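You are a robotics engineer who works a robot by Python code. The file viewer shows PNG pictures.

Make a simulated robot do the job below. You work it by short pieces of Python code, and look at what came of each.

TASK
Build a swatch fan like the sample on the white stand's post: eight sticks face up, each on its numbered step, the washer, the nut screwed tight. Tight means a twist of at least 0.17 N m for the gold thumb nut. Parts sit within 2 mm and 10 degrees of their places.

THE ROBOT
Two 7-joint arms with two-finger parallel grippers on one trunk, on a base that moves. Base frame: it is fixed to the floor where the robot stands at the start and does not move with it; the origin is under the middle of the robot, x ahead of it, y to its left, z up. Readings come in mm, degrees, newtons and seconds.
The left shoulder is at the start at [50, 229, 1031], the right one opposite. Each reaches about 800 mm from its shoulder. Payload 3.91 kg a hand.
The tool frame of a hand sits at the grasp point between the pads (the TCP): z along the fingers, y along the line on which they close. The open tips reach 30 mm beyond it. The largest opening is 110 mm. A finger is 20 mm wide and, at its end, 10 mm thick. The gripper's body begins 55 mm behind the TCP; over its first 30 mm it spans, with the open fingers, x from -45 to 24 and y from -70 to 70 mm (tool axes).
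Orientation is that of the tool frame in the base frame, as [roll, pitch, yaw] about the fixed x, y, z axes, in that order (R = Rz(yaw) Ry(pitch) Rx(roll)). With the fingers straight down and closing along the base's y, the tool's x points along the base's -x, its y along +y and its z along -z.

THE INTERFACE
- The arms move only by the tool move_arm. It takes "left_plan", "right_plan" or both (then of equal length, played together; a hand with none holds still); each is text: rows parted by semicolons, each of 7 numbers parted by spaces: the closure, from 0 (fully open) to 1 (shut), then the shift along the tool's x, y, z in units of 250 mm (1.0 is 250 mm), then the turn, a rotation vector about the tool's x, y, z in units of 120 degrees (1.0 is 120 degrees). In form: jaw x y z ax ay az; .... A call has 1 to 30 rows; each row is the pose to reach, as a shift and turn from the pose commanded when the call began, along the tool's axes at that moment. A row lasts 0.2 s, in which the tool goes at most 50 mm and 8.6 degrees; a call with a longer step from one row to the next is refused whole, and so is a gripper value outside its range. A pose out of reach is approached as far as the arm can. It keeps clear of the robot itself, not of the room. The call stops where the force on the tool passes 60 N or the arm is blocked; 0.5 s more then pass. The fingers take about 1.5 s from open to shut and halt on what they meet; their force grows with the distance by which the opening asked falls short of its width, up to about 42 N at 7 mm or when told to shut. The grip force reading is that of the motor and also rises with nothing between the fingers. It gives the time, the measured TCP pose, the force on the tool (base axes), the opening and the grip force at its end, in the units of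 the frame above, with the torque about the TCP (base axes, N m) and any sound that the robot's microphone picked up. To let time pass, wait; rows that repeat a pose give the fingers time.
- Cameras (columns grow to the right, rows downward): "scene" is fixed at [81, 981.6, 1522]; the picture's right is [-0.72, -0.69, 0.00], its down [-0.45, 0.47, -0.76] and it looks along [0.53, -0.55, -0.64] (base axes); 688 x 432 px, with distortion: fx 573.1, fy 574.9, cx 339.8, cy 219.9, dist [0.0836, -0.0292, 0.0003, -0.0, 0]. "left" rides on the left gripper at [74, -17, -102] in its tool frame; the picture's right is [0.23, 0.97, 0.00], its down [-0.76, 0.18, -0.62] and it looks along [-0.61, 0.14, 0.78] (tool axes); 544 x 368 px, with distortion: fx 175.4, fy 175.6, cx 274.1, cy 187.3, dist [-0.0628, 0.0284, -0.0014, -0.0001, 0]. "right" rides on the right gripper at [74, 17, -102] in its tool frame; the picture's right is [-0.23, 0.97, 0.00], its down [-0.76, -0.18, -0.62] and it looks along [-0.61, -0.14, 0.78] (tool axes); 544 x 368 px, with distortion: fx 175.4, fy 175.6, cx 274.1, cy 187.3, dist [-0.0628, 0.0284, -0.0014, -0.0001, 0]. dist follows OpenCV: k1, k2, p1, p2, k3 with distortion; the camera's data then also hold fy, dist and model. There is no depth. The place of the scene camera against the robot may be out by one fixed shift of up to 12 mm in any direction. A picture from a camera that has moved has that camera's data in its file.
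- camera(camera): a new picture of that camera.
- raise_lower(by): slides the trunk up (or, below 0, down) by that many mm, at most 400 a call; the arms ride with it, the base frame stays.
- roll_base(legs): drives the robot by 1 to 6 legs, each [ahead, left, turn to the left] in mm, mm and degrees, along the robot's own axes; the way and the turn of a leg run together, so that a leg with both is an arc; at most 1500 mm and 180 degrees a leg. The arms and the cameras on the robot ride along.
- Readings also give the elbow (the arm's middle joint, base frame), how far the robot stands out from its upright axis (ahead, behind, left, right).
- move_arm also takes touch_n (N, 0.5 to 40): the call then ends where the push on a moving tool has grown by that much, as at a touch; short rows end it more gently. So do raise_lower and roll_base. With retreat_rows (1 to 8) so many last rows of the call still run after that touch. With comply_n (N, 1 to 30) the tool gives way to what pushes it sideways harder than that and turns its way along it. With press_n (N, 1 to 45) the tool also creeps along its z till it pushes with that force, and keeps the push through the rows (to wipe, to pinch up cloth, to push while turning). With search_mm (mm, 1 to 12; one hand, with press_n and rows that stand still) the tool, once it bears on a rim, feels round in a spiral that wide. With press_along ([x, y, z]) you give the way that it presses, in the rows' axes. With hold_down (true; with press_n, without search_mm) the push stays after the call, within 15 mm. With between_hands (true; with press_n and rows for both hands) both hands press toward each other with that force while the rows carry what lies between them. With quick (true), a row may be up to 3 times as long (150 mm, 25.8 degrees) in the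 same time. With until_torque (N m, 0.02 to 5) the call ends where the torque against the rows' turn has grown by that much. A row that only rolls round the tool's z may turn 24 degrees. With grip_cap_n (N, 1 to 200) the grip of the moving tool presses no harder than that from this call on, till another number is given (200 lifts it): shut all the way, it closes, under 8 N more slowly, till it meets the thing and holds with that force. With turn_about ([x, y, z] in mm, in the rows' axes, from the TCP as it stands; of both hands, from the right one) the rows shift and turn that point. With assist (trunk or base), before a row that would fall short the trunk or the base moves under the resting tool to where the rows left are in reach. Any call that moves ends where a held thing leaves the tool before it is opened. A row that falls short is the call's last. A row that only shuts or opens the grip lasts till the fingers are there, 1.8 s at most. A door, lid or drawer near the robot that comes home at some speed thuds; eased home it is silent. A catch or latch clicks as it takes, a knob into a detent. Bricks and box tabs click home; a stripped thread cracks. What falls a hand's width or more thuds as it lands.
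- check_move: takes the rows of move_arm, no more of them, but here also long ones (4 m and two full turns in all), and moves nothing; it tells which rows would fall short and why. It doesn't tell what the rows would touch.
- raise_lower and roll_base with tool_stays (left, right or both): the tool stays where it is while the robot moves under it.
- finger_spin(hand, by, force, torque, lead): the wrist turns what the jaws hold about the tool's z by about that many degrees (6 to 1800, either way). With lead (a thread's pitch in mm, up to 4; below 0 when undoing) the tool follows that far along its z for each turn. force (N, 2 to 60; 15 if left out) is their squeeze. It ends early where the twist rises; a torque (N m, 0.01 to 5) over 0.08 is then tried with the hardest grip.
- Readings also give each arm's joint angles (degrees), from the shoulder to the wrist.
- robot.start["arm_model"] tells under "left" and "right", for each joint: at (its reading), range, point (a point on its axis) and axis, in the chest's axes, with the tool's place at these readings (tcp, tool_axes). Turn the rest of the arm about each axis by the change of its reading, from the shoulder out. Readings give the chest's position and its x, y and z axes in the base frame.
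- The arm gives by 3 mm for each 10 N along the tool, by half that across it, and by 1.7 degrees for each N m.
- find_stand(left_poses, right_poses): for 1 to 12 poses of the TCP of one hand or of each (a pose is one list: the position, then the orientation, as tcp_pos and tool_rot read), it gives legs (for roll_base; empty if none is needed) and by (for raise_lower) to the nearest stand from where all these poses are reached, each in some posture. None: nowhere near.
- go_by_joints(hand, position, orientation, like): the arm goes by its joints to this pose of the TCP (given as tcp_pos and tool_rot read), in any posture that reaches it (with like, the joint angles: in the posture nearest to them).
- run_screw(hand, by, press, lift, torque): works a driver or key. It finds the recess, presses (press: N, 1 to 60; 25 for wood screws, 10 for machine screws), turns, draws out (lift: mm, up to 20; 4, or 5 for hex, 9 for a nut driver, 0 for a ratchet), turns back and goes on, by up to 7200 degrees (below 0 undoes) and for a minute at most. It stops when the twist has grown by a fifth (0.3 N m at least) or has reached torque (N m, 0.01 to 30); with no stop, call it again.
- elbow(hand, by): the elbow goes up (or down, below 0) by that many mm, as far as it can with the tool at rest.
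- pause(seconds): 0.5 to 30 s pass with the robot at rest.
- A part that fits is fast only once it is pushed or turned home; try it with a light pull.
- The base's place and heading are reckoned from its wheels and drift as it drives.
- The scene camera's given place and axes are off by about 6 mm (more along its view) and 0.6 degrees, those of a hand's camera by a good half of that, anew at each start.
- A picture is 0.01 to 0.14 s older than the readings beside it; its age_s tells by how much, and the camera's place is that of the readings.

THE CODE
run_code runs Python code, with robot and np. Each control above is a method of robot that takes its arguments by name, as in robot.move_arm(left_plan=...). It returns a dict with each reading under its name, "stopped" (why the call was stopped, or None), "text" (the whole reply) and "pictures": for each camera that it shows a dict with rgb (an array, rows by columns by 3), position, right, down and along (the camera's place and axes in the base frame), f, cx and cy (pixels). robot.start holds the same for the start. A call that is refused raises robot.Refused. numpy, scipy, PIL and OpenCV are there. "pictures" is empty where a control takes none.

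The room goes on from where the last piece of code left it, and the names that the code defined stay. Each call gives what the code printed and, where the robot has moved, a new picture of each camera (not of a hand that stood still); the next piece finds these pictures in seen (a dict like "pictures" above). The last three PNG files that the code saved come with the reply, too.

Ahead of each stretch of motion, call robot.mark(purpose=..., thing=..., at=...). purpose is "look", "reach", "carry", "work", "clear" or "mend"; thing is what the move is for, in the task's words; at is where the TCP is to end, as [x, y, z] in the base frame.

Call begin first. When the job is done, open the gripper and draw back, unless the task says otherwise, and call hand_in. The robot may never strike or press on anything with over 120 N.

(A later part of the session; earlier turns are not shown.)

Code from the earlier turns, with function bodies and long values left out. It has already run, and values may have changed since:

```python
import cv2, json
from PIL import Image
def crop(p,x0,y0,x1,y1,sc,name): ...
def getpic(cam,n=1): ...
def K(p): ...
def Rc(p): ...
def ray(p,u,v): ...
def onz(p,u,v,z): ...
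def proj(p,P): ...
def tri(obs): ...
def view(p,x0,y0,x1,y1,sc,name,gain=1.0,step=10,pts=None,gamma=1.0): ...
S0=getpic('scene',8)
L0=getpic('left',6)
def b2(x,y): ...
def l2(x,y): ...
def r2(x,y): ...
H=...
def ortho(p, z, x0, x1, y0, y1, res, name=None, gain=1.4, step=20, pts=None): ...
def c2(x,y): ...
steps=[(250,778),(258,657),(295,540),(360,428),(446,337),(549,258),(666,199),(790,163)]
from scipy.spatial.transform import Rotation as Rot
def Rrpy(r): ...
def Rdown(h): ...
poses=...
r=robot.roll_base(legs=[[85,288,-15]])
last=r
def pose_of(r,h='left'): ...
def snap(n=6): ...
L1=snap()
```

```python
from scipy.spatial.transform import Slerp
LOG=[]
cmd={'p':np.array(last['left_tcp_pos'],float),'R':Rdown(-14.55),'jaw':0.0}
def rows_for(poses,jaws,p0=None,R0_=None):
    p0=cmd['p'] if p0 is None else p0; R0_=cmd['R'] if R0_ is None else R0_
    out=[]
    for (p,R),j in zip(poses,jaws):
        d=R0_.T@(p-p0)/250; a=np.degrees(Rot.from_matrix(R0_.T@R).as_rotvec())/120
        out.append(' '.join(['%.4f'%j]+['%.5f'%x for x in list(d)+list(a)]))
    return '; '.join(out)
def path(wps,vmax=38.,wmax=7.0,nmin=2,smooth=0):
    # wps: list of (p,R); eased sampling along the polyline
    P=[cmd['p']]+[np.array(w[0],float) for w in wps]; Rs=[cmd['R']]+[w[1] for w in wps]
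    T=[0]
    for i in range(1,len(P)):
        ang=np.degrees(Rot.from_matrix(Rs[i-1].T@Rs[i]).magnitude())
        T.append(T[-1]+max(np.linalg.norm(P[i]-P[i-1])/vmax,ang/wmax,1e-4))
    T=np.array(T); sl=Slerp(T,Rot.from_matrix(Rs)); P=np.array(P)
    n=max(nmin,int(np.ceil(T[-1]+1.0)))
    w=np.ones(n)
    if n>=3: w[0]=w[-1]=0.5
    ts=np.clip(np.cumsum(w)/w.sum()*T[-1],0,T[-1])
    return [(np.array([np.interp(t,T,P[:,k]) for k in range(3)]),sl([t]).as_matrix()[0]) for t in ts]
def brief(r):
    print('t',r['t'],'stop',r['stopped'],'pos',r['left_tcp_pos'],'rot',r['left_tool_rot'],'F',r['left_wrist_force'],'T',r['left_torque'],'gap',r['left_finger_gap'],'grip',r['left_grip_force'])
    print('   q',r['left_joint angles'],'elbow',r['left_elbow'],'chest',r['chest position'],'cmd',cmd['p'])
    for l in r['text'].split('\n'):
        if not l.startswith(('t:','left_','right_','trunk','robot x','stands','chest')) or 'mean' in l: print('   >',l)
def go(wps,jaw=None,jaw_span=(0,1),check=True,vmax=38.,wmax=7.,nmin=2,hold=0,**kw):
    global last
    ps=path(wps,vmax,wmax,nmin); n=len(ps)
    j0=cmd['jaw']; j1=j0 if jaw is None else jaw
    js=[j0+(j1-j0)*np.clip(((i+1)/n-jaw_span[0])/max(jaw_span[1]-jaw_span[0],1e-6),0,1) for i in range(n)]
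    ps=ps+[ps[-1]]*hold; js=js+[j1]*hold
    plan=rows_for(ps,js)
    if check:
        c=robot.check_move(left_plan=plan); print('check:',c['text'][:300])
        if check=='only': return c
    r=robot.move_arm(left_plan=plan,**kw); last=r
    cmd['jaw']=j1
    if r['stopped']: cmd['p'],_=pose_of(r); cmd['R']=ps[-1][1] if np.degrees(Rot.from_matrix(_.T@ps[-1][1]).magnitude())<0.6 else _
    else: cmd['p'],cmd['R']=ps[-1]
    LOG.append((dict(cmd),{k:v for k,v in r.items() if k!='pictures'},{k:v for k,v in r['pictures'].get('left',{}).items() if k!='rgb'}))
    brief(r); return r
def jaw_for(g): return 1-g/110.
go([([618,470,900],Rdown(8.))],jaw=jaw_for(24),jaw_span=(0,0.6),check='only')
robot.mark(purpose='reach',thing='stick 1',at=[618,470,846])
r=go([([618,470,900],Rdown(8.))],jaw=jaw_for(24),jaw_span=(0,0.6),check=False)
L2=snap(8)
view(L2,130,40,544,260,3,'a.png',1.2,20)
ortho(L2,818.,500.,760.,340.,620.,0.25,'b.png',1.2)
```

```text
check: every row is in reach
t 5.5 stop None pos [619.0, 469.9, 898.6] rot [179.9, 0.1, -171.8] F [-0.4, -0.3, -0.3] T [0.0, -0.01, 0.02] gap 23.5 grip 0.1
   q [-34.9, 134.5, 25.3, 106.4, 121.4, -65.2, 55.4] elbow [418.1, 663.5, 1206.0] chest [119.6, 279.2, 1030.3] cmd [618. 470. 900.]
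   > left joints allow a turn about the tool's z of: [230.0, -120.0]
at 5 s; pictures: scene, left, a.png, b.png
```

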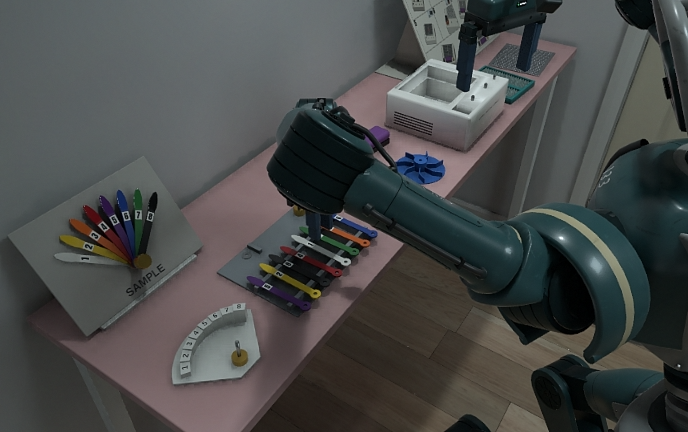

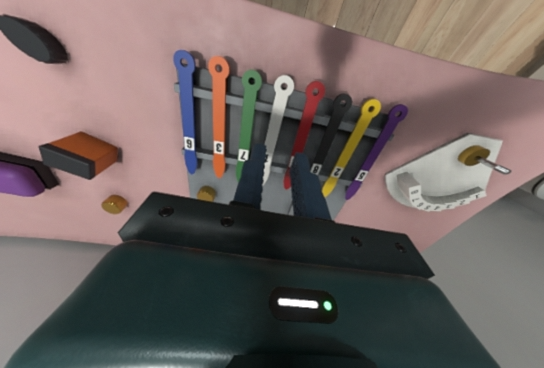

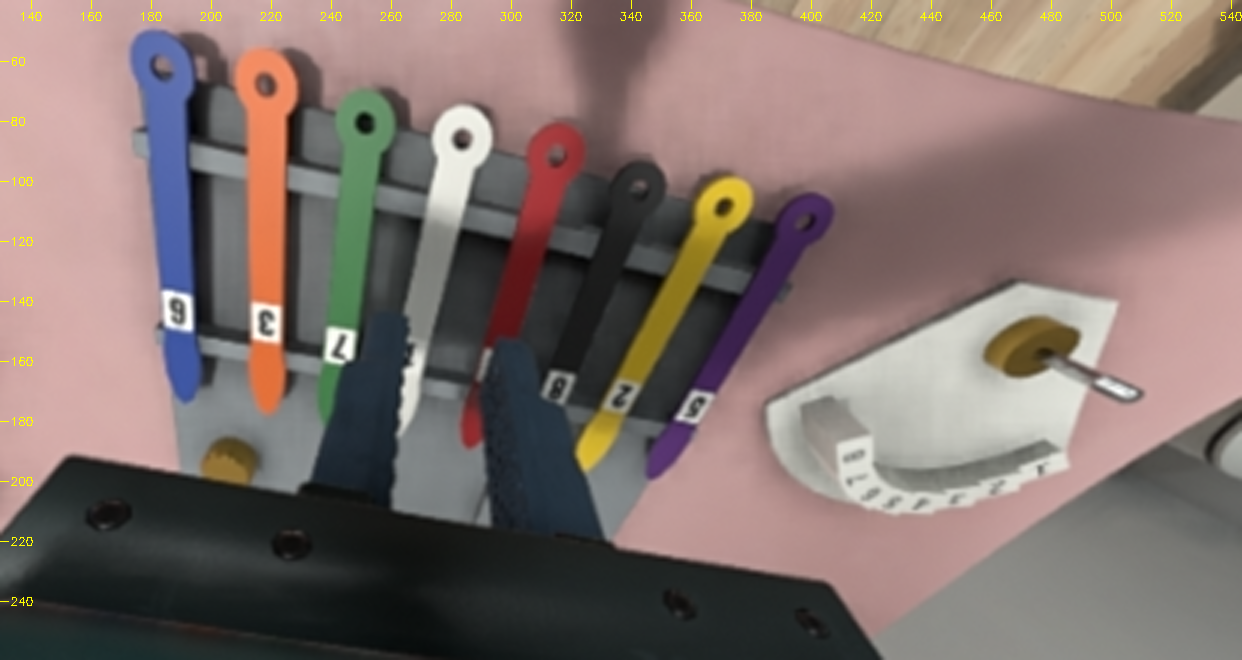

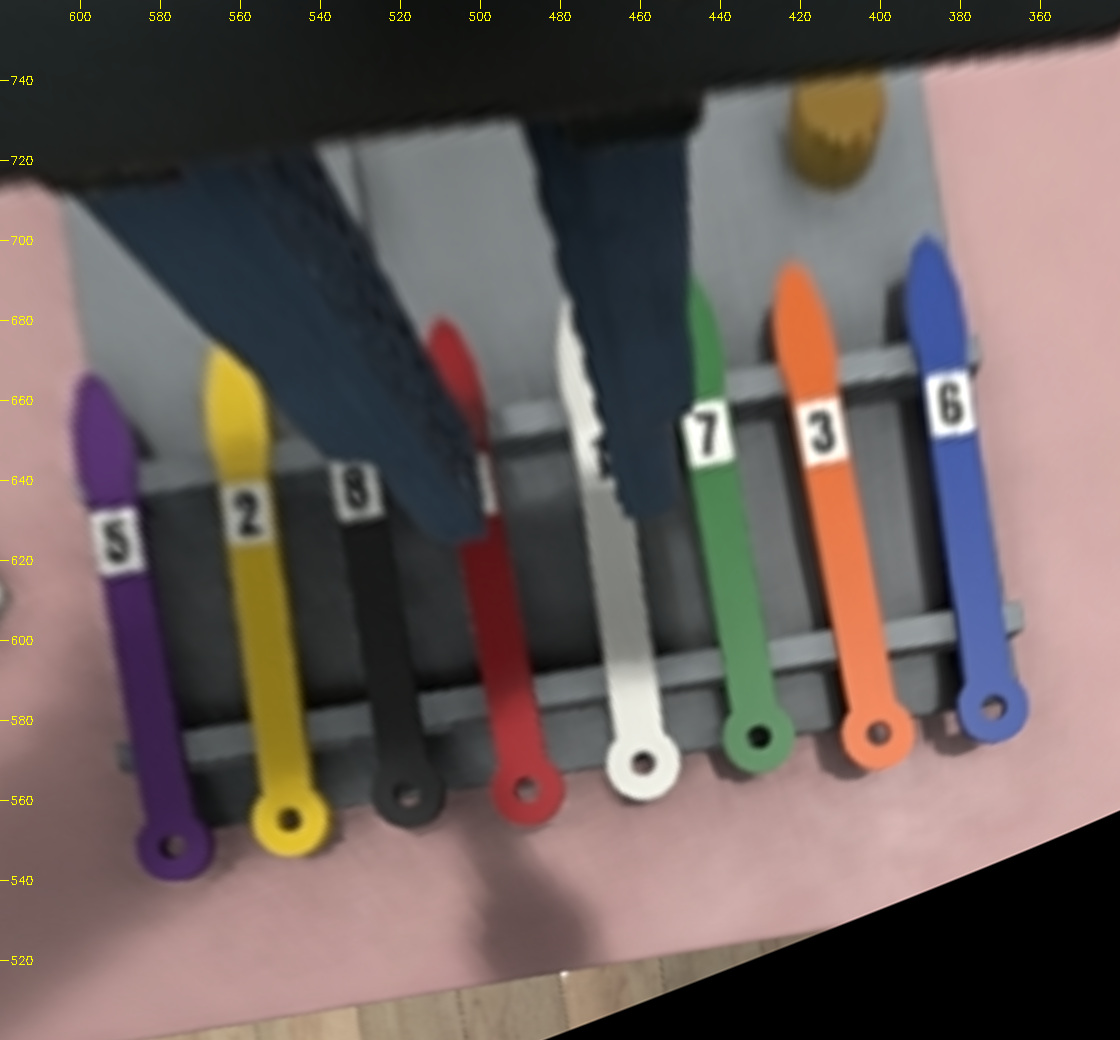

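```python
np.set_printoptions(precision=3,suppress=True,linewidth=150)
print(L2['position'],L2['R'].T@(L2['position']-L2['tcp'])); print(np.round(L2['R'].T@Rc(L2),4).tolist())
print(Rdown(8).T@(L2['position']-cmd['p']), np.round(Rdown(8).T@Rc(L2),4).tolist())
al=np.array([-0.6066,0.1416,0.7822]); al/=np.linalg.norm(al); rt=np.array([0.2275,0.9738,0]); rt-=al*(rt@al); rt/=np.linalg.norm(rt); dn=np.cross(al,rt)
RCT=np.array([rt,dn,al]).T; PCT=np.array([74,-17.3,-102.])
def toolcam(p,P=None,R=None):
    q=dict(p); R=RCT if R is None else R; q['position']=PCT.copy() if P is None else P; q['right'],q['down'],q['along']=R.T; return q
def fingers(g):
    P=[]
    for sg in(-1,1):
        for x in(-10,10):
            for y in(0,10):
                P.append([x,sg*(g/2+y),30])
            for z in range(-30,30,5): P.append([x,sg*g/2,z])
    return np.array(P)
view(L2,235,130,335,215,11,'a.png',1.6,10,proj(toolcam(L2),fingers(23.7)),0.7)
view(L0,160,115,240,195,12,'b.png',1.6,10,proj(toolcam(L0),fingers(110)),0.7)
view(L0,315,150,395,230,12,'c.png',1.6,10,proj(toolcam(L0),fingers(110)),0.7)
```

```text
[547.8 441.2 999.6] [  74.389  -18.075 -101.162]
[[0.227, -0.7615, -0.6072], [0.9739, 0.1772, 0.1417], [-0.0003, -0.6235, 0.7819]]
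[ 73.525 -18.75  -99.6  ] [[0.2304, -0.7598, -0.608], [0.9731, 0.1788, 0.1452], [-0.0016, -0.6251, 0.7806]]
at 5 s; pictures: a.png, b.png, c.png
```

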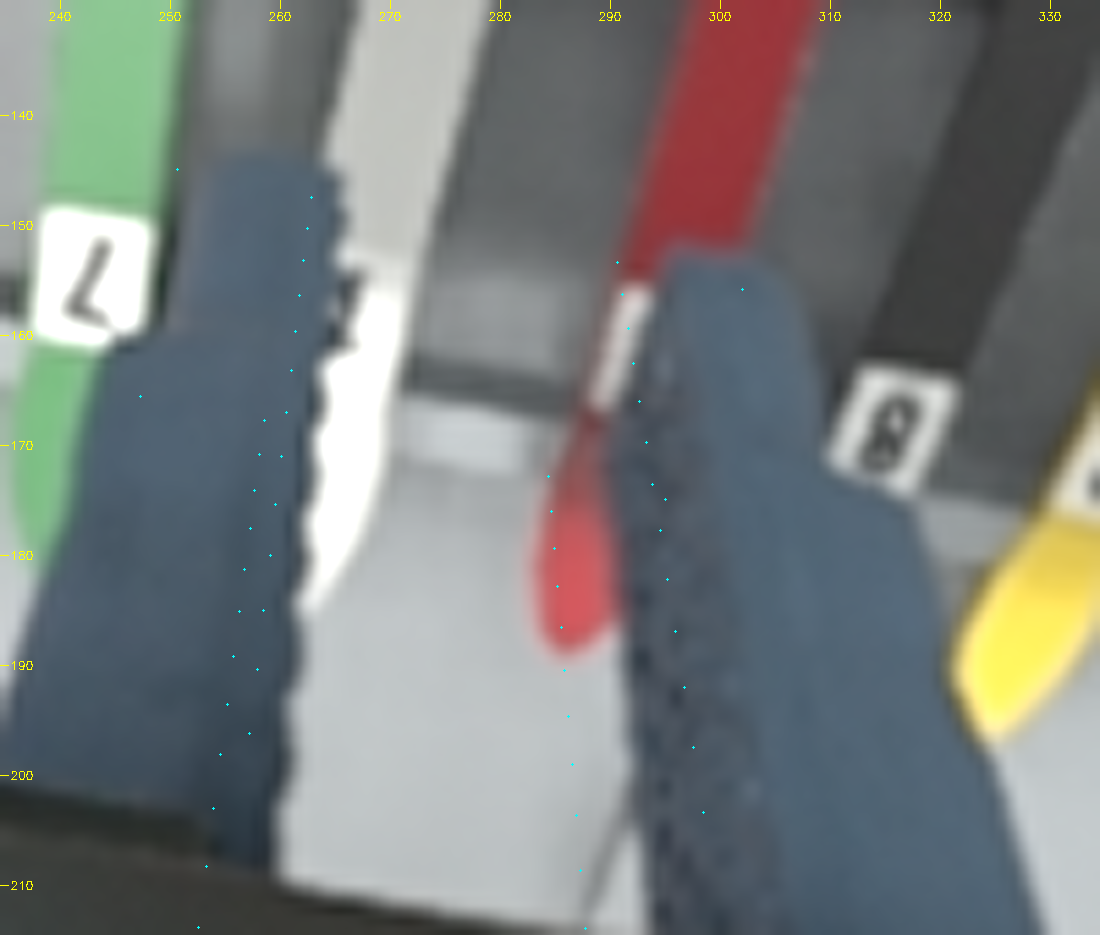

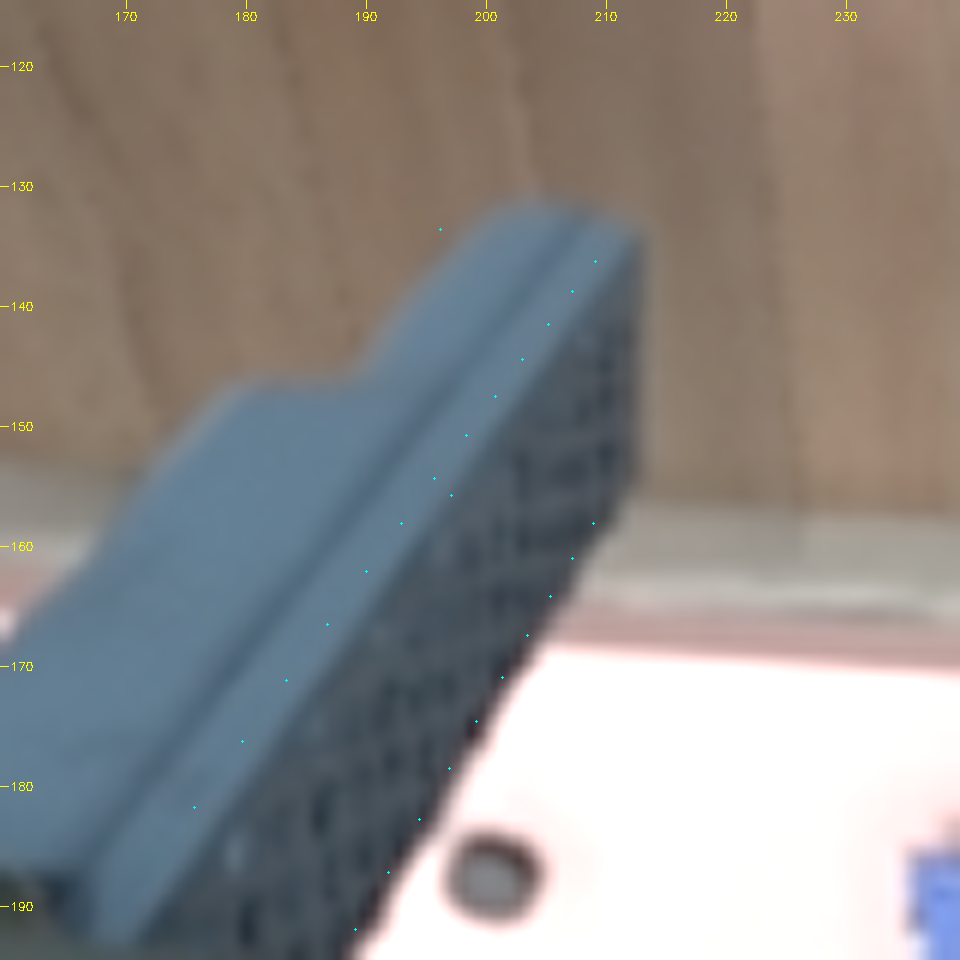

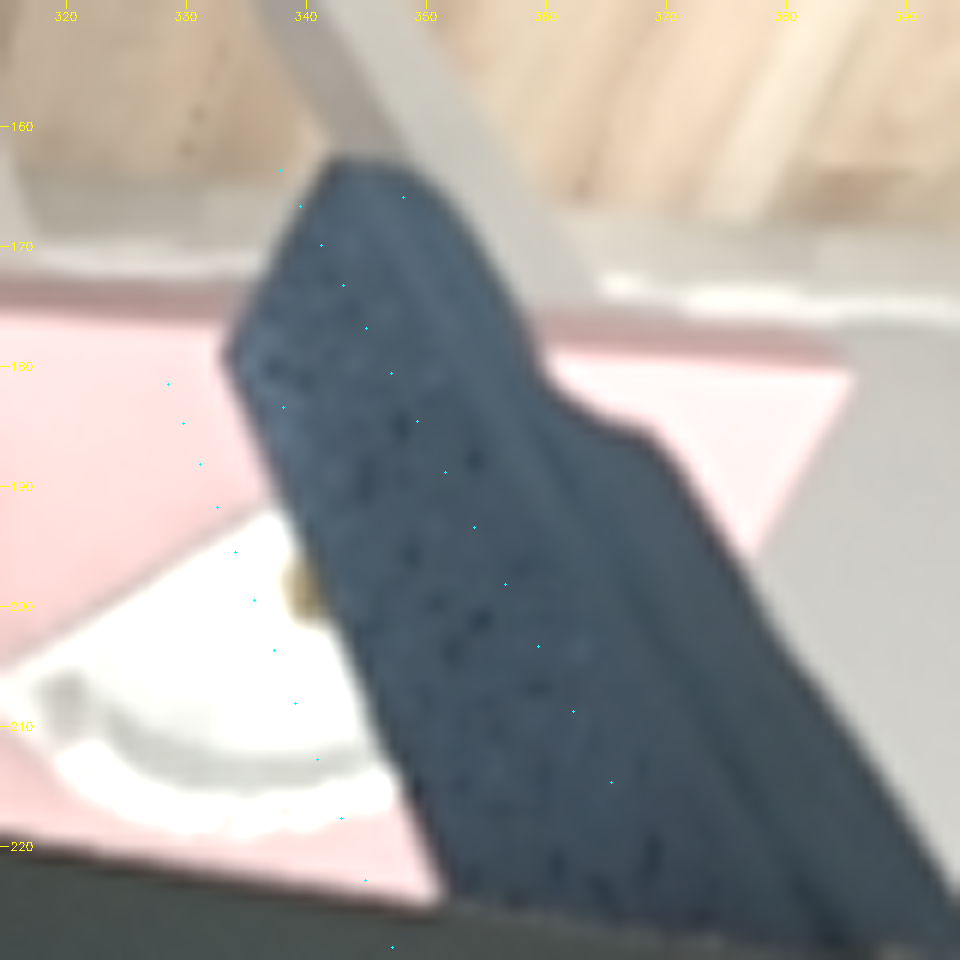

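```python
from scipy.optimize import least_squares
from scipy.ndimage import map_coordinates, gaussian_filter1d
def projf(p,P):
    P=np.asarray(P,float); sh=P.shape[:-1]; P=P.reshape(-1,3)
    c=(P-p['position'])@Rc(p)
    x=c[:,0]/c[:,2];y=c[:,1]/c[:,2];r2=x*x+y*y
    k1,k2,p1,p2,k3=p['dist']; rad=1+k1*r2+k2*r2*r2
    u=p['f']*(x*rad+2*p1*x*y+p2*(r2+2*x*x))+p['cx']; v=p['fy']*(y*rad+p1*(r2+2*y*y)+2*p2*x*y)+p['cy']
    return np.stack([u,v],-1).reshape(sh+(2,))
def samp(p,P):
    uv=projf(p,P); im=p['f32'] if 'f32' in p else p['rgb'].astype(np.float32)
    return np.stack([map_coordinates(im[...,k],[uv[...,1],uv[...,0]],order=3,mode='nearest') for k in range(3)],-1)
def edges(p,P,N,w=2.5,n=51):
    t=np.linspace(-w,w,n); Q=P[:,None,:]+t[None,:,None]*N[:,None,:]
    c=samp(p,Q); g=np.linalg.norm(gaussian_filter1d(c,1.5,axis=1,order=1,mode='nearest'),axis=-1)
    i=np.clip(g[:,3:-3].argmax(1)+3,1,n-2); k=np.arange(len(P))
    a,b,cc=g[k,i-1],g[k,i],g[k,i+1]; den=a-2*b+cc; off=np.clip(np.where(abs(den)>1e-9,0.5*(a-cc)/np.where(abs(den)>1e-9,den,1),0),-1,1)
    tt=t[i]+off*(t[1]-t[0]); return P+tt[:,None]*N,b/(t[1]-t[0])
def fitcirc(p,c,r,a0=0,a1=360,w=2.5,it=3,fixr=False,n=60):
    c=np.array(c,float)
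    for _ in range(it):
        a=np.radians(np.linspace(a0,a1,n,endpoint=(a1-a0<360))); N=np.stack([np.cos(a),np.sin(a),0*a],-1)
        E,g=edges(p,c+r*N,N,w); wt=np.sqrt(np.clip(g/np.median(g),0,1)); r0=r
        s=least_squares(lambda x:wt*(np.hypot(E[:,0]-x[0],E[:,1]-x[1])-(r0 if fixr else x[2])),[c[0],c[1],r],loss='soft_l1',f_scale=0.2)
        c[:2]=s.x[:2]; r=r0 if fixr else s.x[2]
    return c,r,np.std(s.fun)
FO=[((10,-54.95,30),(212.96,133.96)),((-10,-54.95,30),(212.6,155.1)),((10,54.95,30),(342.1,162.5)),((-10,54.95,30),(332.9,178.9)),((10,-11.85,30),(265.6,144.5)),((10,11.85,30),(295.3,151.4)),((-10,11.85,30),(289.4,170.4))]
FP=np.array([f[0] for f in FO],float);FU=np.array([f[1] for f in FO])
def fres(x):
    q=toolcam(L2,PCT+x[:3],Rot.from_rotvec(np.radians(x[3:6])).as_matrix()@RCT)
    return np.r_[(projf(q,FP)-FU).ravel()/0.4,x[:3]/2.5,x[3:6]/0.25]
s_=least_squares(fres,np.zeros(6)); print(s_.x,s_.fun, np.sqrt(np.diag(np.linalg.inv(s_.jac.T@s_.jac))))
H2={5:(548.5,576.2),2:(555,547.5),8:(561.5,517.7),4:(563,488.4),1:(569.2,459.2),7:(575.8,430.3),3:(576.6,400.4),6:(583,371.6)}
H1={5:(546.5,580),2:(552,551),8:(558.5,522),4:(559,492.5),1:(565.5,463),7:(572.5,434),3:(573,404),6:(579.5,375.5)}
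HS={k:b2(*v[0]) for k,v in H.items()}; HS[8]=b2(721,585)
OBS=[]
for k in H2:
    c,rr,e=fitcirc(L2,[*H2[k],818],9,60,316); OBS.append(('L2','h%d'%k,projf(L2,c),0.25))
    c1,r1,e1=fitcirc(L1,[*H1[k],818],9,60,316,w=3.5); OBS.append(('L1','h%d'%k,projf(L1,c1),0.25 if k!=8 else 1))
    c3,r3,e3=fitcirc(S0,onz(S0,*HS[k],818),9,60,316,w=3.5); OBS.append(('S','h%d'%k,projf(S0,c3),0.4 if k!=8 else 1))
    print(k,c,round(rr,2),round(e,2),c1,round(r1,2),round(e1,2),c3,round(r3,2),round(e3,2))
view(L2,378,125,520,220,9,'a.png',1.1,10)
view(L1,280,92,358,155,14,'b.png',1.1,10)
S2=getpic('scene',8); view(S2,280,195,360,265,14,'c.png',2,10,projf(S2,L2['tcp']+fingers(23.7)@L2['R'].T),0.8)
```

```text
[-2.514 -2.376  0.087  0.168 -0.175  0.068] [ 0.038 -1.197 -0.179  1.492  0.607 -2.48  -0.746  1.851  3.304  0.955 -0.848 -1.081 -2.665  0.775 -1.005 -0.95   0.035  0.672 -0.702  0.274] [0.593 0.64  0.519 0.213 0.238 0.16 ]
5 [548.949 576.143 818.   ] 9.79 0.54 [545.049 579.979 818.   ] 8.94 0.49 [552.053 572.866 818.   ] 9.21 0.91
2 [555.354 547.717 818.   ] 9.29 0.08 [552.489 550.909 818.   ] 9.26 0.17 [559.242 543.557 818.   ] 9.31 0.26
8 [562.136 517.85  818.   ] 9.44 0.2 [558.009 522.542 818.   ] 8.8 0.67 [565.162 514.017 818.   ] 9.55 0.89
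4 [562.653 488.053 818.   ] 9.23 0.61 [558.712 492.093 818.   ] 9.68 0.9 [566.632 483.712 818.   ] 9.05 0.78
1 [569.333 459.305 818.   ] 9.09 0.08 [566.029 463.089 818.   ] 9.45 0.15 [574.615 454.359 818.   ] 9.43 0.3
7 [575.786 430.416 818.   ] 8.92 0.49 [572.005 433.859 818.   ] 8.82 0.57 [581.256 425.117 818.   ] 9.2 0.76
3 [576.898 400.479 818.   ] 9.07 0.56 [573.207 404.16  818.   ] 9.02 0.4 [583.08  394.747 818.   ] 9.16 0.76
6 [583.314 371.729 818.   ] 8.87 0.37 [578.726 376.014 818.   ] 8.78 0.6 [589.134 365.403 818.   ] 9.34 0.95
at 5 s; pictures: a.png, b.png, c.png
```

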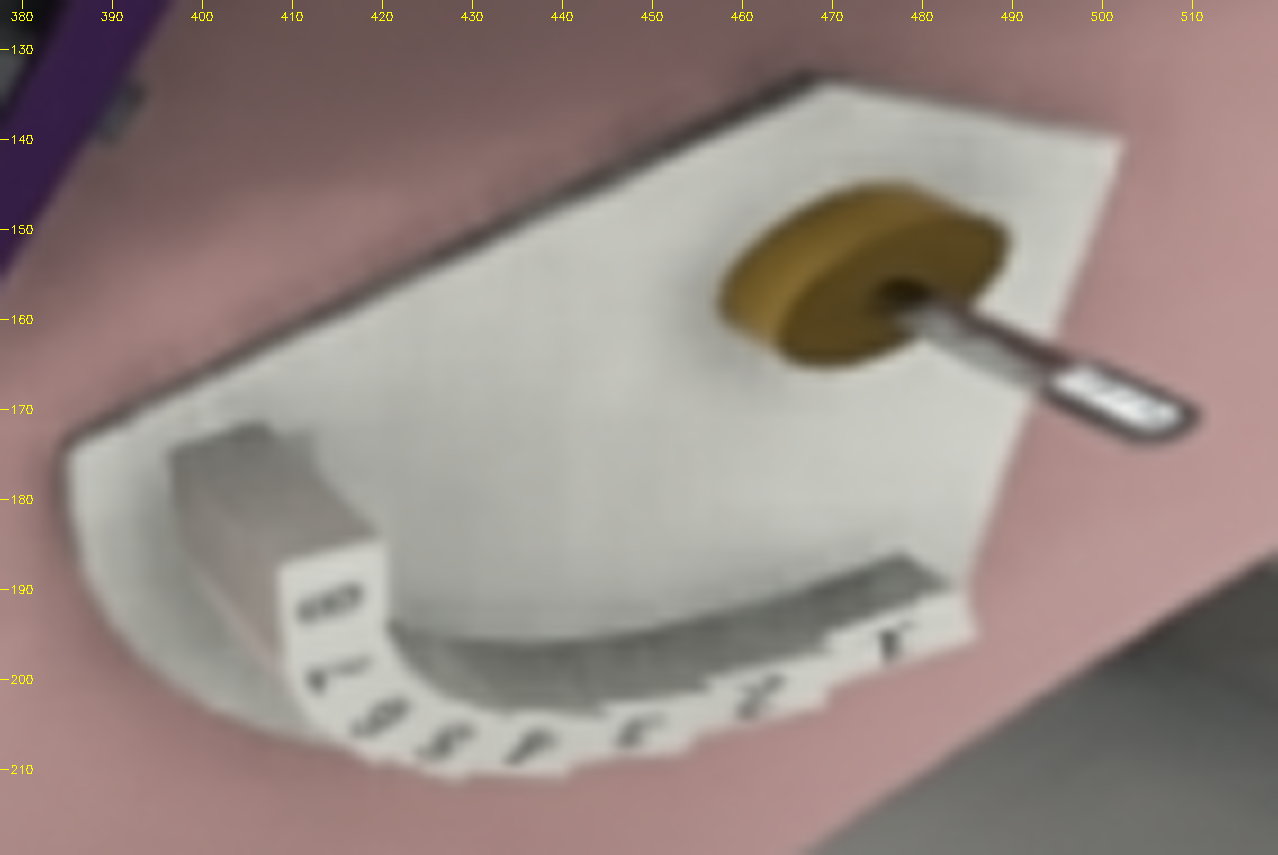

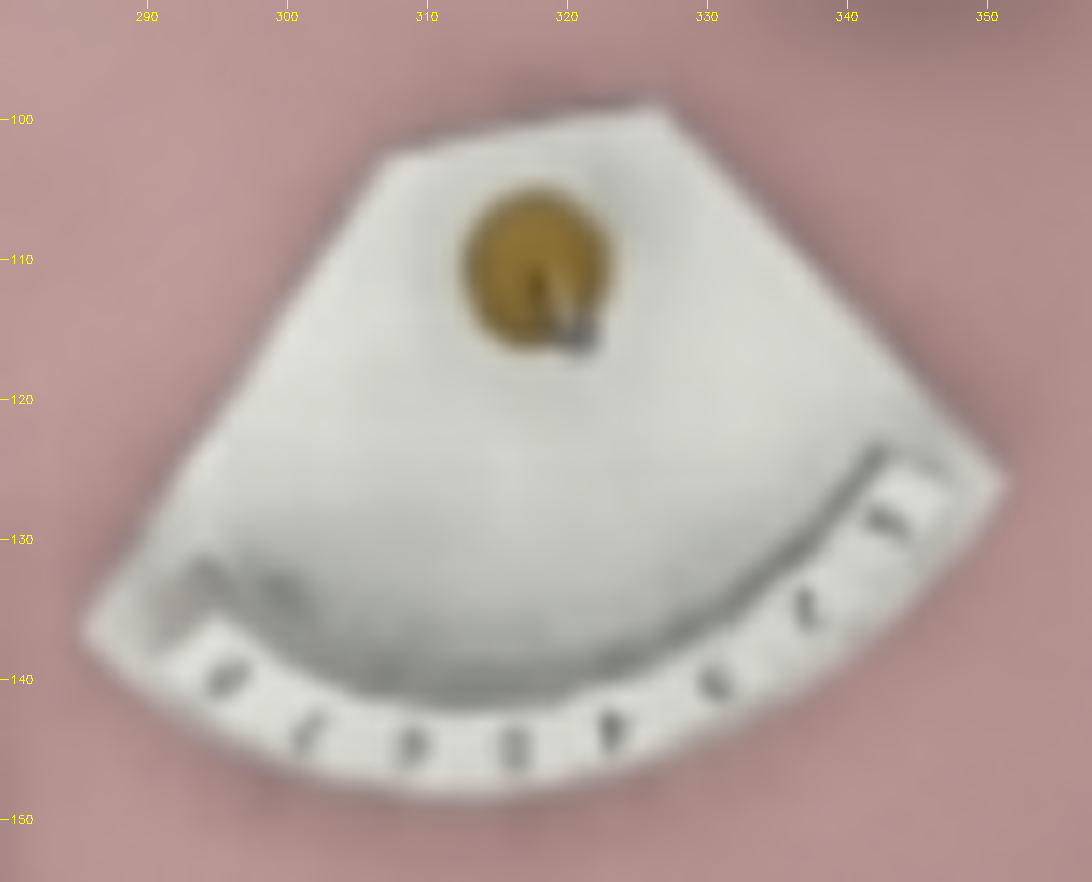

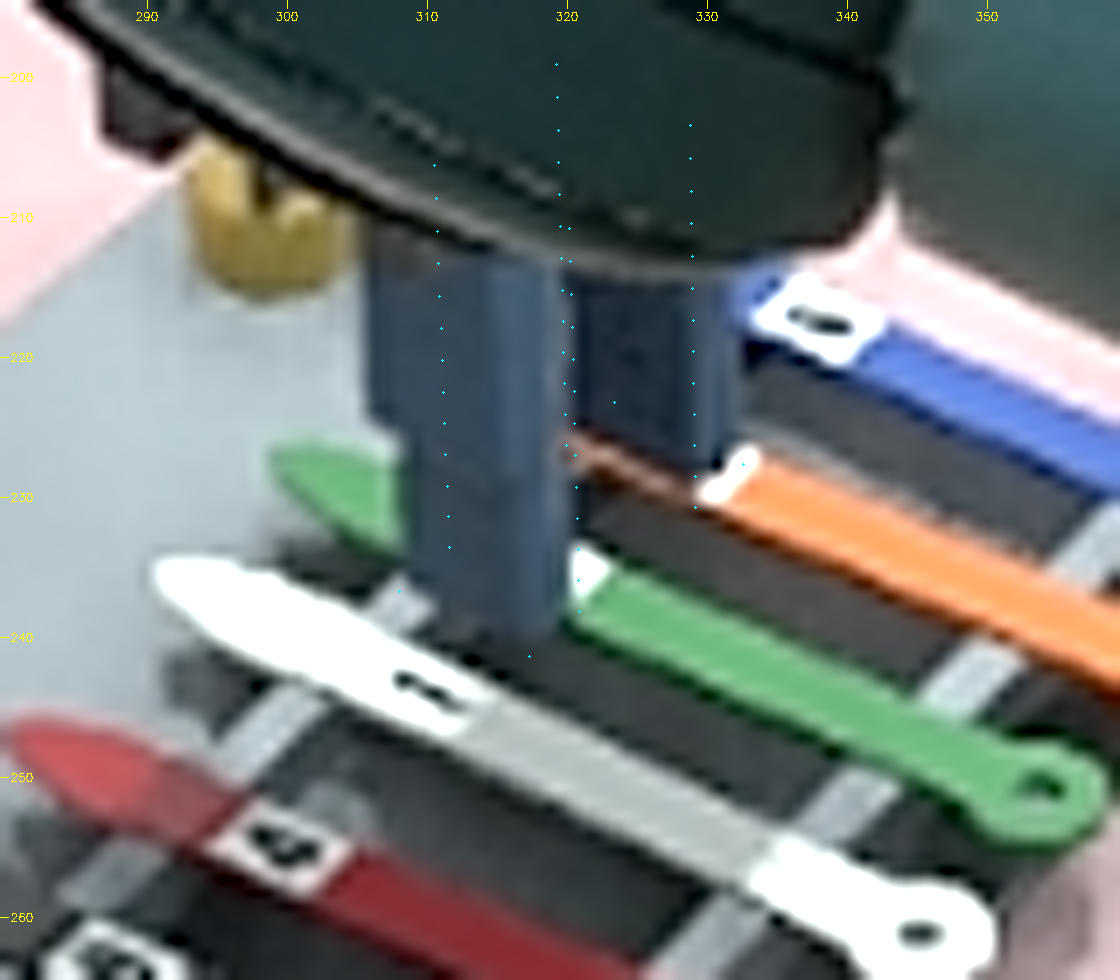

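```python
def px(x0,y0,s): return lambda x,y:np.array([x0+(x+.5)/s-.5,y0+(y+.5)/s-.5])
PIC={'L1':L1,'L2':L2}
OBS=[o if o[1] in('h1','h2') else (o[0],o[1],o[2],o[3]*1.8) for o in OBS]
def add(pic,f,d,sig):
    for k,v in d.items(): OBS.append((pic,k,f(*v),sig))
d={'d%d'%(i+1):q for i,q in enumerate(steps)}; d.update(A=(131,941),B=(812,872),C=(1007,662),D=(906,192),col=(794,660),top=(771,520),s8o=(858,128),s8i=(852,197),s1o=(210,843),s1i=(305,820))
add('S',px(160,290,10),d,0.45)
d={'d%d'%(i+1):q for i,q in enumerate([(890,643),(758,696),(638,730),(532,745),(443,741),(379,720),(335,675),(329,605)])}; d.update(B=(1124,141),C=(822,83),D=(68,455),col=(893,290),top=(1168,420),s8o=(279,567),s8i=(385,541),s1i=(958,590),s1o=(978,636))
add('L2',px(378,125,9),d,0.5)
d={'d%d'%(i+1):q for i,q in enumerate([(886,521),(806,610),(714,684),(614,732),(516,750),(411,748),(312,733),(227,679)])}; d.update(A=(1010,484),B=(662,102),C=(388,155),D=(78,630),col=(540,277),top=(578,337),s8i=(217,618))
add('L1',px(280,92,14),d,0.35)
def meanpose(p):
    R2=Rc(p)@RCT.T; U,_,V=np.linalg.svd(R2); R2=U@V
    R=Rot.from_matrix([R2,p['R']]).mean().as_matrix(); t=(p['tcp']+p['position']-R2@PCT)/2
    return t,R
def rv(a): return Rot.from_rotvec(np.radians(a)).as_matrix()
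def handcam(p,he,dp=np.zeros(6)):
    if 'mp' not in p: p['mp']=meanpose(p)
    t,R=p['mp']; R=rv(dp[3:])@R; t=t+dp[:3]
    q=toolcam(p,t+R@(PCT+he[:3]),R@rv(he[3:6])@RCT); q['T']=t; q['TR']=R; return q
def scenecam(p,x): return toolcam(p,S0['position']+x[:3],rv(x[3:6])@Rc(S0))
PT={}
def bundle(verbose=True,extra=None):
    global HE,SE,DP,PT
    names=sorted({o[1] for o in OBS}); pics=sorted(PIC)
    X0=[]
    for n in names:
        X0.append(PT[n] if n in PT else tri([((S0 if o[0]=='S' else PIC[o[0]]),*o[2]) for o in OBS if o[1]==n])[0])
    idx={n:i for i,n in enumerate(names)}; G={}
    for pn in pics+['S']:
        oo=[o for o in OBS if o[0]==pn]; G[pn]=(np.array([idx[o[1]] for o in oo],int),np.array([o[2] for o in oo]).reshape(-1,2),np.array([o[3] for o in oo]))
    o0=13+6*len(pics)
    def res(x):
        he=x[:6];se=x[6:12];X=x[o0:].reshape(-1,3)
        q=toolcam(L2,PCT+he[:3],rv(he[3:])@RCT); fp=FP.copy(); fp[:,1]+=np.sign(fp[:,1])*x[12]
        R=[(projf(q,fp)-FU).ravel()/0.6,he[:3]/2.5,he[3:]/0.25,se[:3]/7,se[3:]/0.5,[x[12]/0.7]]
        for i,pn in enumerate(pics):
            dp=x[13+6*i:19+6*i]; R+= [dp[:3]/0.35,dp[3:]/0.06]
            ii,uv,sg=G[pn]; R.append(((projf(handcam(PIC[pn],he,dp),X[ii])-uv)/sg[:,None]).ravel())
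        ii,uv,sg=G['S']; R.append(((projf(scenecam(S0,se),X[ii])-uv)/sg[:,None]).ravel())
        hz=np.array([X[idx['h%d'%k],2] for k in range(1,9)]); R.append((hz-hz.mean())/0.1)
        R.append((X[idx['col'],:2]-X[idx['top'],:2])/0.1)
        if extra: R.append(extra(lambda n:X[idx[n]]))
        return np.concatenate(R)
    s=least_squares(res,np.r_[np.zeros(o0),np.ravel(X0)],loss='soft_l1',f_scale=1.5,x_scale=1.0)
    sd=np.sqrt(np.diag(np.linalg.pinv(s.jac.T@s.jac))); x=s.x
    HE=x[:6];SE=x[6:12];DP={pn:x[13+6*i:19+6*i] for i,pn in enumerate(pics)};PT={n:x[o0:].reshape(-1,3)[i] for n,i in idx.items()}
    print('rms',np.sqrt(np.mean(s.fun**2)),'HE',HE,sd[:6],'gapoff',x[12],'SE',SE)
    for pn in pics: print(pn,DP[pn],handcam(PIC[pn],HE,DP[pn])['T'])
    if verbose:
        for n,i in idx.items(): print(n,PT[n],sd[o0:].reshape(-1,3)[i])
bundle()
for k in range(1,9):
    d=PT['d%d'%k]-PT['col']; print(k,np.hypot(*d[:2]),np.degrees(np.arctan2(d[1],d[0])),d[2])
for k in ('s1i','s1o','s8i','s8o','A','D'):
    d=PT[k]-PT['col']; print(k,np.hypot(*d[:2]),np.degrees(np.arctan2(d[1],d[0])),d[2])
```

```text
rms 0.4589850659454394 HE [-0.216 -2.687 -1.418  0.214 -0.704 -0.092] [0.743 0.421 1.091 0.143 0.169 0.175] gapoff 0.8859996519603706 SE [-1.363 -0.767  0.371  0.5   -0.371 -0.459]
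L1 [ 0.135 -0.006  0.063 -0.018 -0.027  0.071] [ 511.682  611.595 1134.171]
L2 [-0.131  0.008 -0.064  0.002  0.013 -0.048] [618.762 469.51  898.14 ]
A [593.862 798.465 805.753] [1.596 1.044 2.071]
B [530.534 725.344 805.12 ] [1.162 0.984 1.403]
C [538.131 681.899 804.755] [1.071 0.896 1.38 ]
D [621.069 632.699 804.636] [1.056 0.828 1.526]
col [554.536 707.141 815.756] [1.047 0.831 1.377]
d1 [596.607 773.972 816.483] [1.255 1.008 1.503]
d2 [611.35  761.834 819.451] [1.233 0.989 1.509]
d3 [623.124 746.687 822.265] [1.219 0.97  1.518]
d4 [630.885 728.882 825.219] [1.187 0.937 1.509]
d5 [634.048 710.562 827.324] [1.141 0.917 1.489]
d6 [632.512 691.409 830.461] [1.102 0.879 1.472]
d7 [626.969 672.871 833.201] [1.06  0.859 1.451]
d8 [615.862 656.628 836.034] [1.009 0.826 1.412]
h1 [572.368 456.949 818.281] [0.735 0.539 1.371]
h2 [558.158 545.892 818.292] [0.78  0.665 1.365]
h3 [580.077 397.504 818.281] [0.823 0.725 1.371]
h4 [565.471 485.961 818.277] [0.793 0.639 1.37 ]
h5 [551.571 574.606 818.275] [0.871 0.847 1.368]
h6 [586.52  368.435 818.279] [0.869 0.828 1.371]
h7 [578.876 427.735 818.281] [0.804 0.653 1.371]
h8 [565.002 515.95  818.28 ] [0.819 0.729 1.371]
s1i [585.599 772.719 815.666] [1.271 1.072 1.493]
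s1o [591.002 784.494 816.919] [1.297 1.088 1.51 ]
s8i [604.335 654.332 835.711] [1.009 0.859 1.412]
s8o [613.629 644.532 835.719] [1.011 0.888 1.418]
top [554.528 707.132 848.21 ] [1.045 0.83  1.308]
1 78.97032112383019 57.80874853063643 0.727463170237229
2 78.86186435482739 43.91033951131241 3.695887202256131
3 79.1715564954729 29.966945922729572 6.509403238403934
4 79.3837603093228 15.895150383506422 9.463204106218427
5 79.58549591104287 2.4635122540485046 11.56857900138209
6 79.5469396115501 -11.406755382439675 14.704990804822273
7 80.13056109317489 -25.320457277957733 17.44563618758127
8 79.45128474404956 -39.47773587817892 20.27875459184827
s1i 72.56323948138657 64.65443509947511 -0.08910234608856626
s1o 85.51726212570993 64.7598962182118 1.1639124413266018
s8i 72.58628340896523 -46.680316206274334 19.955646226204863
s8o 86.09247720268922 -46.65466837579322 19.9633132983123
A 99.43108644999855 66.70230443840936 -10.002782725546126
D 99.84083850757483 -48.211114823508865 -11.119320798059448
at 5 s; pictures: none, as the robot has not moved
```

```python
def u_(h): return np.array([np.cos(np.radians(h)),np.sin(np.radians(h)),0.])
def fitstick(p,c,h,r1=60,r0=13,it=3,w=2.2,hw=5.6,re=9.2):
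    c=np.array(c,float)
    for _ in range(it):
        a=np.radians(h+np.linspace(55,305,60)); N=np.stack([np.cos(a),np.sin(a),0*a],-1)
        E,g=edges(p,c+re*N,N,w); wt=np.clip(g/np.median(g),0,1)
        rs=np.arange(r0,r1,1.0); n=u_(h+90)
        EL,gl=edges(p,c+rs[:,None]*u_(h)+hw*n,np.tile(n,(len(rs),1)),w)
        ER,gr=edges(p,c+rs[:,None]*u_(h)-hw*n,np.tile(-n,(len(rs),1)),w)
        def f(x):
            cc=np.array([x[0],x[1],c[2]]); n=u_(x[2]+90)
            return np.r_[wt*(np.linalg.norm(E-cc,axis=1)-x[3]),(EL-cc)@n-x[4],-(ER-cc)@n-x[4]]
        s=least_squares(f,[c[0],c[1],h,re,hw],loss='soft_l1',f_scale=0.15)
        c[:2]=s.x[:2];h,re,hw=s.x[2:]
    return c,h,re,hw,np.median(abs(s.fun))
C2=handcam(L2,HE,DP['L2']); ST={}
for k in range(1,9):
    o=fitstick(C2,PT['h%d'%k],8.5); ST[k]=o[:2]; print(k,o[0],np.array(o[1:]))
c,h=ST[1]; G=c+52*u_(h); G[2]=856
off=cmd['p']-C2['T']; print(G,off)
r=go([(G+off,Rdown(h-0.15))],check=False,vmax=25)
L3=snap(8); S3=getpic('scene',8)
C3=handcam(L3,HE)
ortho(C3,818.3,520.,700.,370.,560.,0.18,'a.png',1.2,10)
view(S3,280,205,360,275,14,'b.png',2,10,projf(scenecam(S3,SE),C3['T']+fingers(23.7)@C3['TR'].T),0.8)
for k in range(1,9):
    o=fitstick(C3,*ST[k],r1=40); print(k,o[0],o[0]-ST[k][0],np.array(o[1:]))
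```

```text
1 [572.368 456.902 818.281] [8.092 9.186 6.122 0.069]
2 [558.142 545.897 818.292] [7.93  9.349 6.352 0.089]
3 [580.079 397.57  818.281] [10.682  9.152  6.042  0.083]
4 [565.577 485.987 818.277] [10.505  9.318  6.096  0.153]
5 [551.637 574.608 818.275] [11.461  9.81   6.005  0.178]
6 [586.657 368.328 818.279] [7.88  8.952 6.226 0.137]
7 [578.938 427.714 818.281] [9.325 9.025 5.898 0.145]
8 [565.091 515.929 818.28 ] [9.742 9.568 6.287 0.105]
[623.85  464.221 856.   ] [-0.762  0.49   1.86 ]
t 6.4 stop None pos [626.1, 466.1, 859.6] rot [179.9, 0.2, -171.8] F [-0.1, 1.0, 1.2] T [-0.01, 0.01, 0.01] gap 23.5 grip 0.0
   q [-42.5, 133.8, 28.1, 105.6, 116.6, -62.0, 58.0] elbow [436.9, 659.9, 1182.4] chest [119.7, 279.1, 1029.5] cmd [623.088 464.711 857.86 ]
   > left joints allow a turn about the tool's z of: [230.0, -120.0]
1 [572.858 458.421 818.281] [0.49  1.519 0.   ] [7.821 9.155 6.13  0.053]
2 [558.715 547.901 818.292] [0.573 2.004 0.   ] [7.116 9.274 6.298 0.095]
3 [580.372 398.871 818.281] [0.293 1.301 0.   ] [10.733  9.092  5.971  0.065]
4 [566.172 487.472 818.277] [0.596 1.485 0.   ] [10.335  9.189  6.172  0.1  ]
5 [552.203 576.365 818.275] [0.566 1.758 0.   ] [11.417 10.017  6.097  0.236]
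6 [586.866 369.677 818.279] [0.21  1.349 0.   ] [8.047 9.002 5.88  0.093]
7 [579.25  429.085 818.281] [0.311 1.371 0.   ] [9.536 9.011 6.073 0.116]
8 [565.648 517.548 818.28 ] [0.557 1.619 0.   ] [9.2   9.655 6.454 0.137]
at 6 s; pictures: scene, left, a.png, b.png
```

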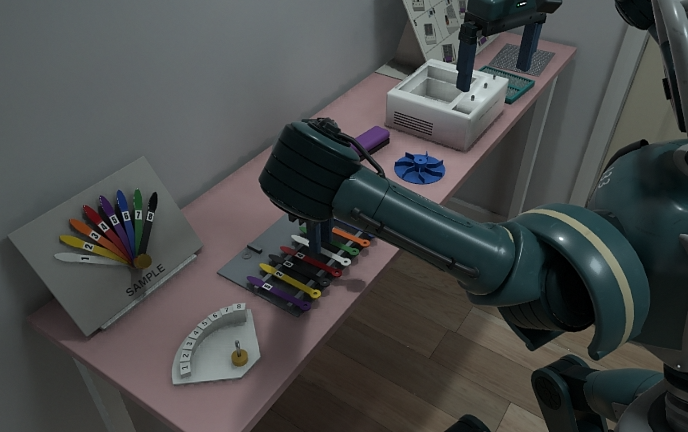

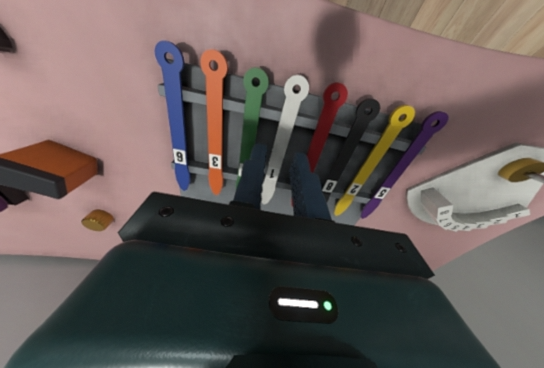

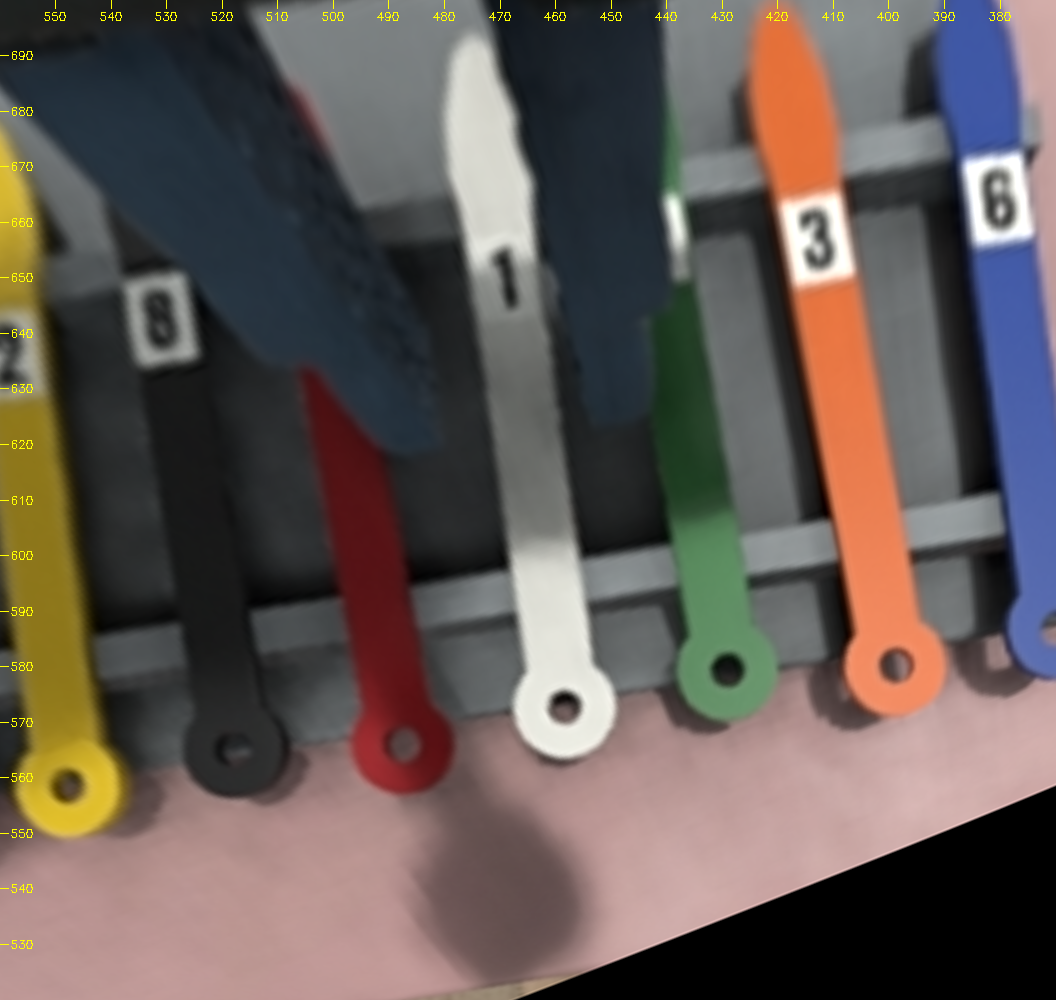

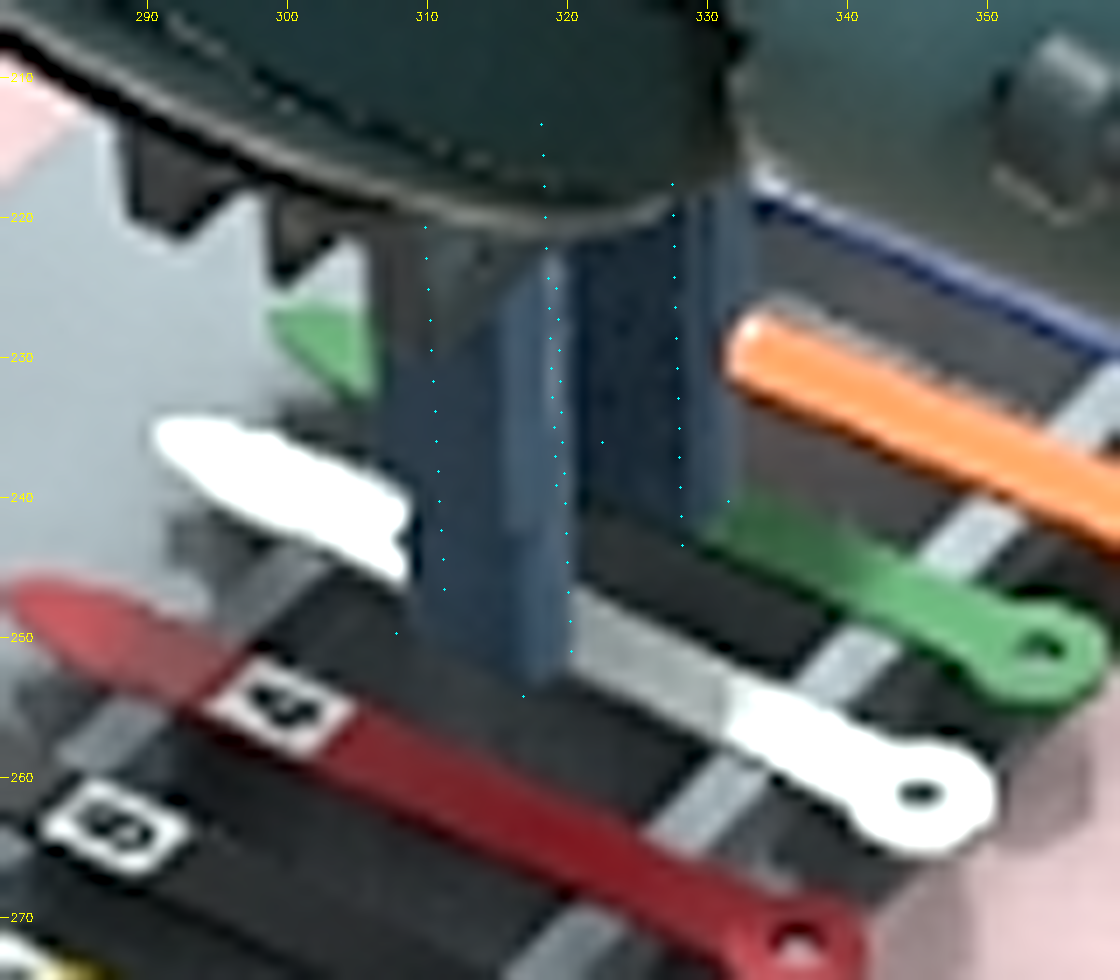

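```python
def campose(p):
    R2=Rc(p)@RCT.T; return p['position']-R2@PCT, Rot.from_matrix(R2).as_euler('xyz',degrees=True)
print(campose(L3),L3['tcp'],campose(last['pictures']['left']),campose(seen['left']))
print(campose(L2),L2['tcp'])
AM=robot.start['arm_model']['left']
def fk(r):
    q=np.array(r['left_joint angles'])-np.array(AM['at']); p=np.array(AM['tcp'],float); R=np.array(AM['tool_axes']).T
    for i in range(6,-1,-1):
        a=np.array(AM['axis'][i]);a/=np.linalg.norm(a); M=rv(a*q[i]); o=np.array(AM['point'][i]); p=o+M@(p-o); R=M@R
    Rb=rv([0,0,-14.53]); return np.array([119.5,279,1030])+Rb@p, Rot.from_matrix(Rb@R).as_euler('xyz',degrees=True)
for l in LOG: print(fk(l[1]),l[1]['trunk travel left (down, up)'],l[1]['robot x, y, heading'])
PIC['L3']=L3
for k in range(1,9):
    o=fitstick(C3,*ST[k],r1=40); OBS.append(('L3','h%d'%k,projf(C3,o[0]),0.25 if k in(1,2,3) else 0.4))
view(L3,400,135,544,240,9,'a.png',1.1,10)
bundle(False); print(PT['h1'])
```

```text
Traceback (most recent call last):
  File "code12", line 4, in <module>
    print(campose(L3),L3['tcp'],campose(last['pictures']['left']),campose(seen['left']))
                                        ~~~~~~~~~~~~~~~~^^^^^^^^
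KeyError: 'left'
at 6 s; pictures: none, as the robot has not moved
```

```python
print(campose(L3),L3['tcp'],campose(seen['left']))
print(campose(L2),L2['tcp'])
AM=robot.start['arm_model']['left']
def fk(r):
    q=np.array(r['left_joint angles'])-np.array(AM['at']); p=np.array(AM['tcp'],float); R=np.array(AM['tool_axes']).T
    for i in range(6,-1,-1):
        a=np.array(AM['axis'][i]);a/=np.linalg.norm(a); M=rv(a*q[i]); o=np.array(AM['point'][i]); p=o+M@(p-o); R=M@R
    Rb=rv([0,0,-14.53]); return np.array([119.5,279,1030])+Rb@p, Rot.from_matrix(Rb@R).as_euler('xyz',degrees=True)
for l in LOG: print(fk(l[1]),l[1]['trunk travel left (down, up)'],l[1]['robot x, y, heading'])
PIC['L3']=L3
for k in range(1,9):
    o=fitstick(C3,*ST[k],r1=40); OBS.append(('L3','h%d'%k,projf(C3,o[0]),0.25 if k in(1,2,3) else 0.4))
view(L3,400,135,544,240,9,'a.png',1.1,10)
bundle(False); print(PT['h1'])
```

```text
(array([625.881, 465.198, 859.327]), array([ 179.896,    0.152, -171.715])) [626.1 466.1 859.6] (array([625.881, 465.198, 859.327]), array([ 179.896,    0.152, -171.715]))
(array([618.791, 469.103, 897.802]), array([ 179.87 ,    0.131, -171.828])) [619.  469.9 898.6]
(array([618.871, 469.809, 896.729]), array([ 179.928,    0.183, -171.776])) [-251.0, 252.0] [117.3, 279.0, -14.6]
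(array([625.398, 464.642, 858.269]), array([ 179.864,    0.169, -171.783])) [-251.0, 252.0] [117.3, 279.0, -14.6]
rms 0.485697932651165 HE [-0.013 -2.956 -1.243  0.114 -0.801 -0.106] [0.72  0.402 1.082 0.132 0.149 0.175] gapoff 0.8838390674941033 SE [-0.565 -1.637  0.04   0.556 -0.409 -0.473]
L1 [ 0.114 -0.015  0.05  -0.017 -0.022  0.059] [ 511.662  611.585 1134.158]
L2 [ 0.069  0.616  0.061  0.025  0.01  -0.081] [618.963 470.119 898.266]
L3 [-0.191 -0.552 -0.113 -0.017 -0.001  0.025] [625.797 465.1   859.351]
[572.564 457.632 819.166]
at 6 s; pictures: a.png
```

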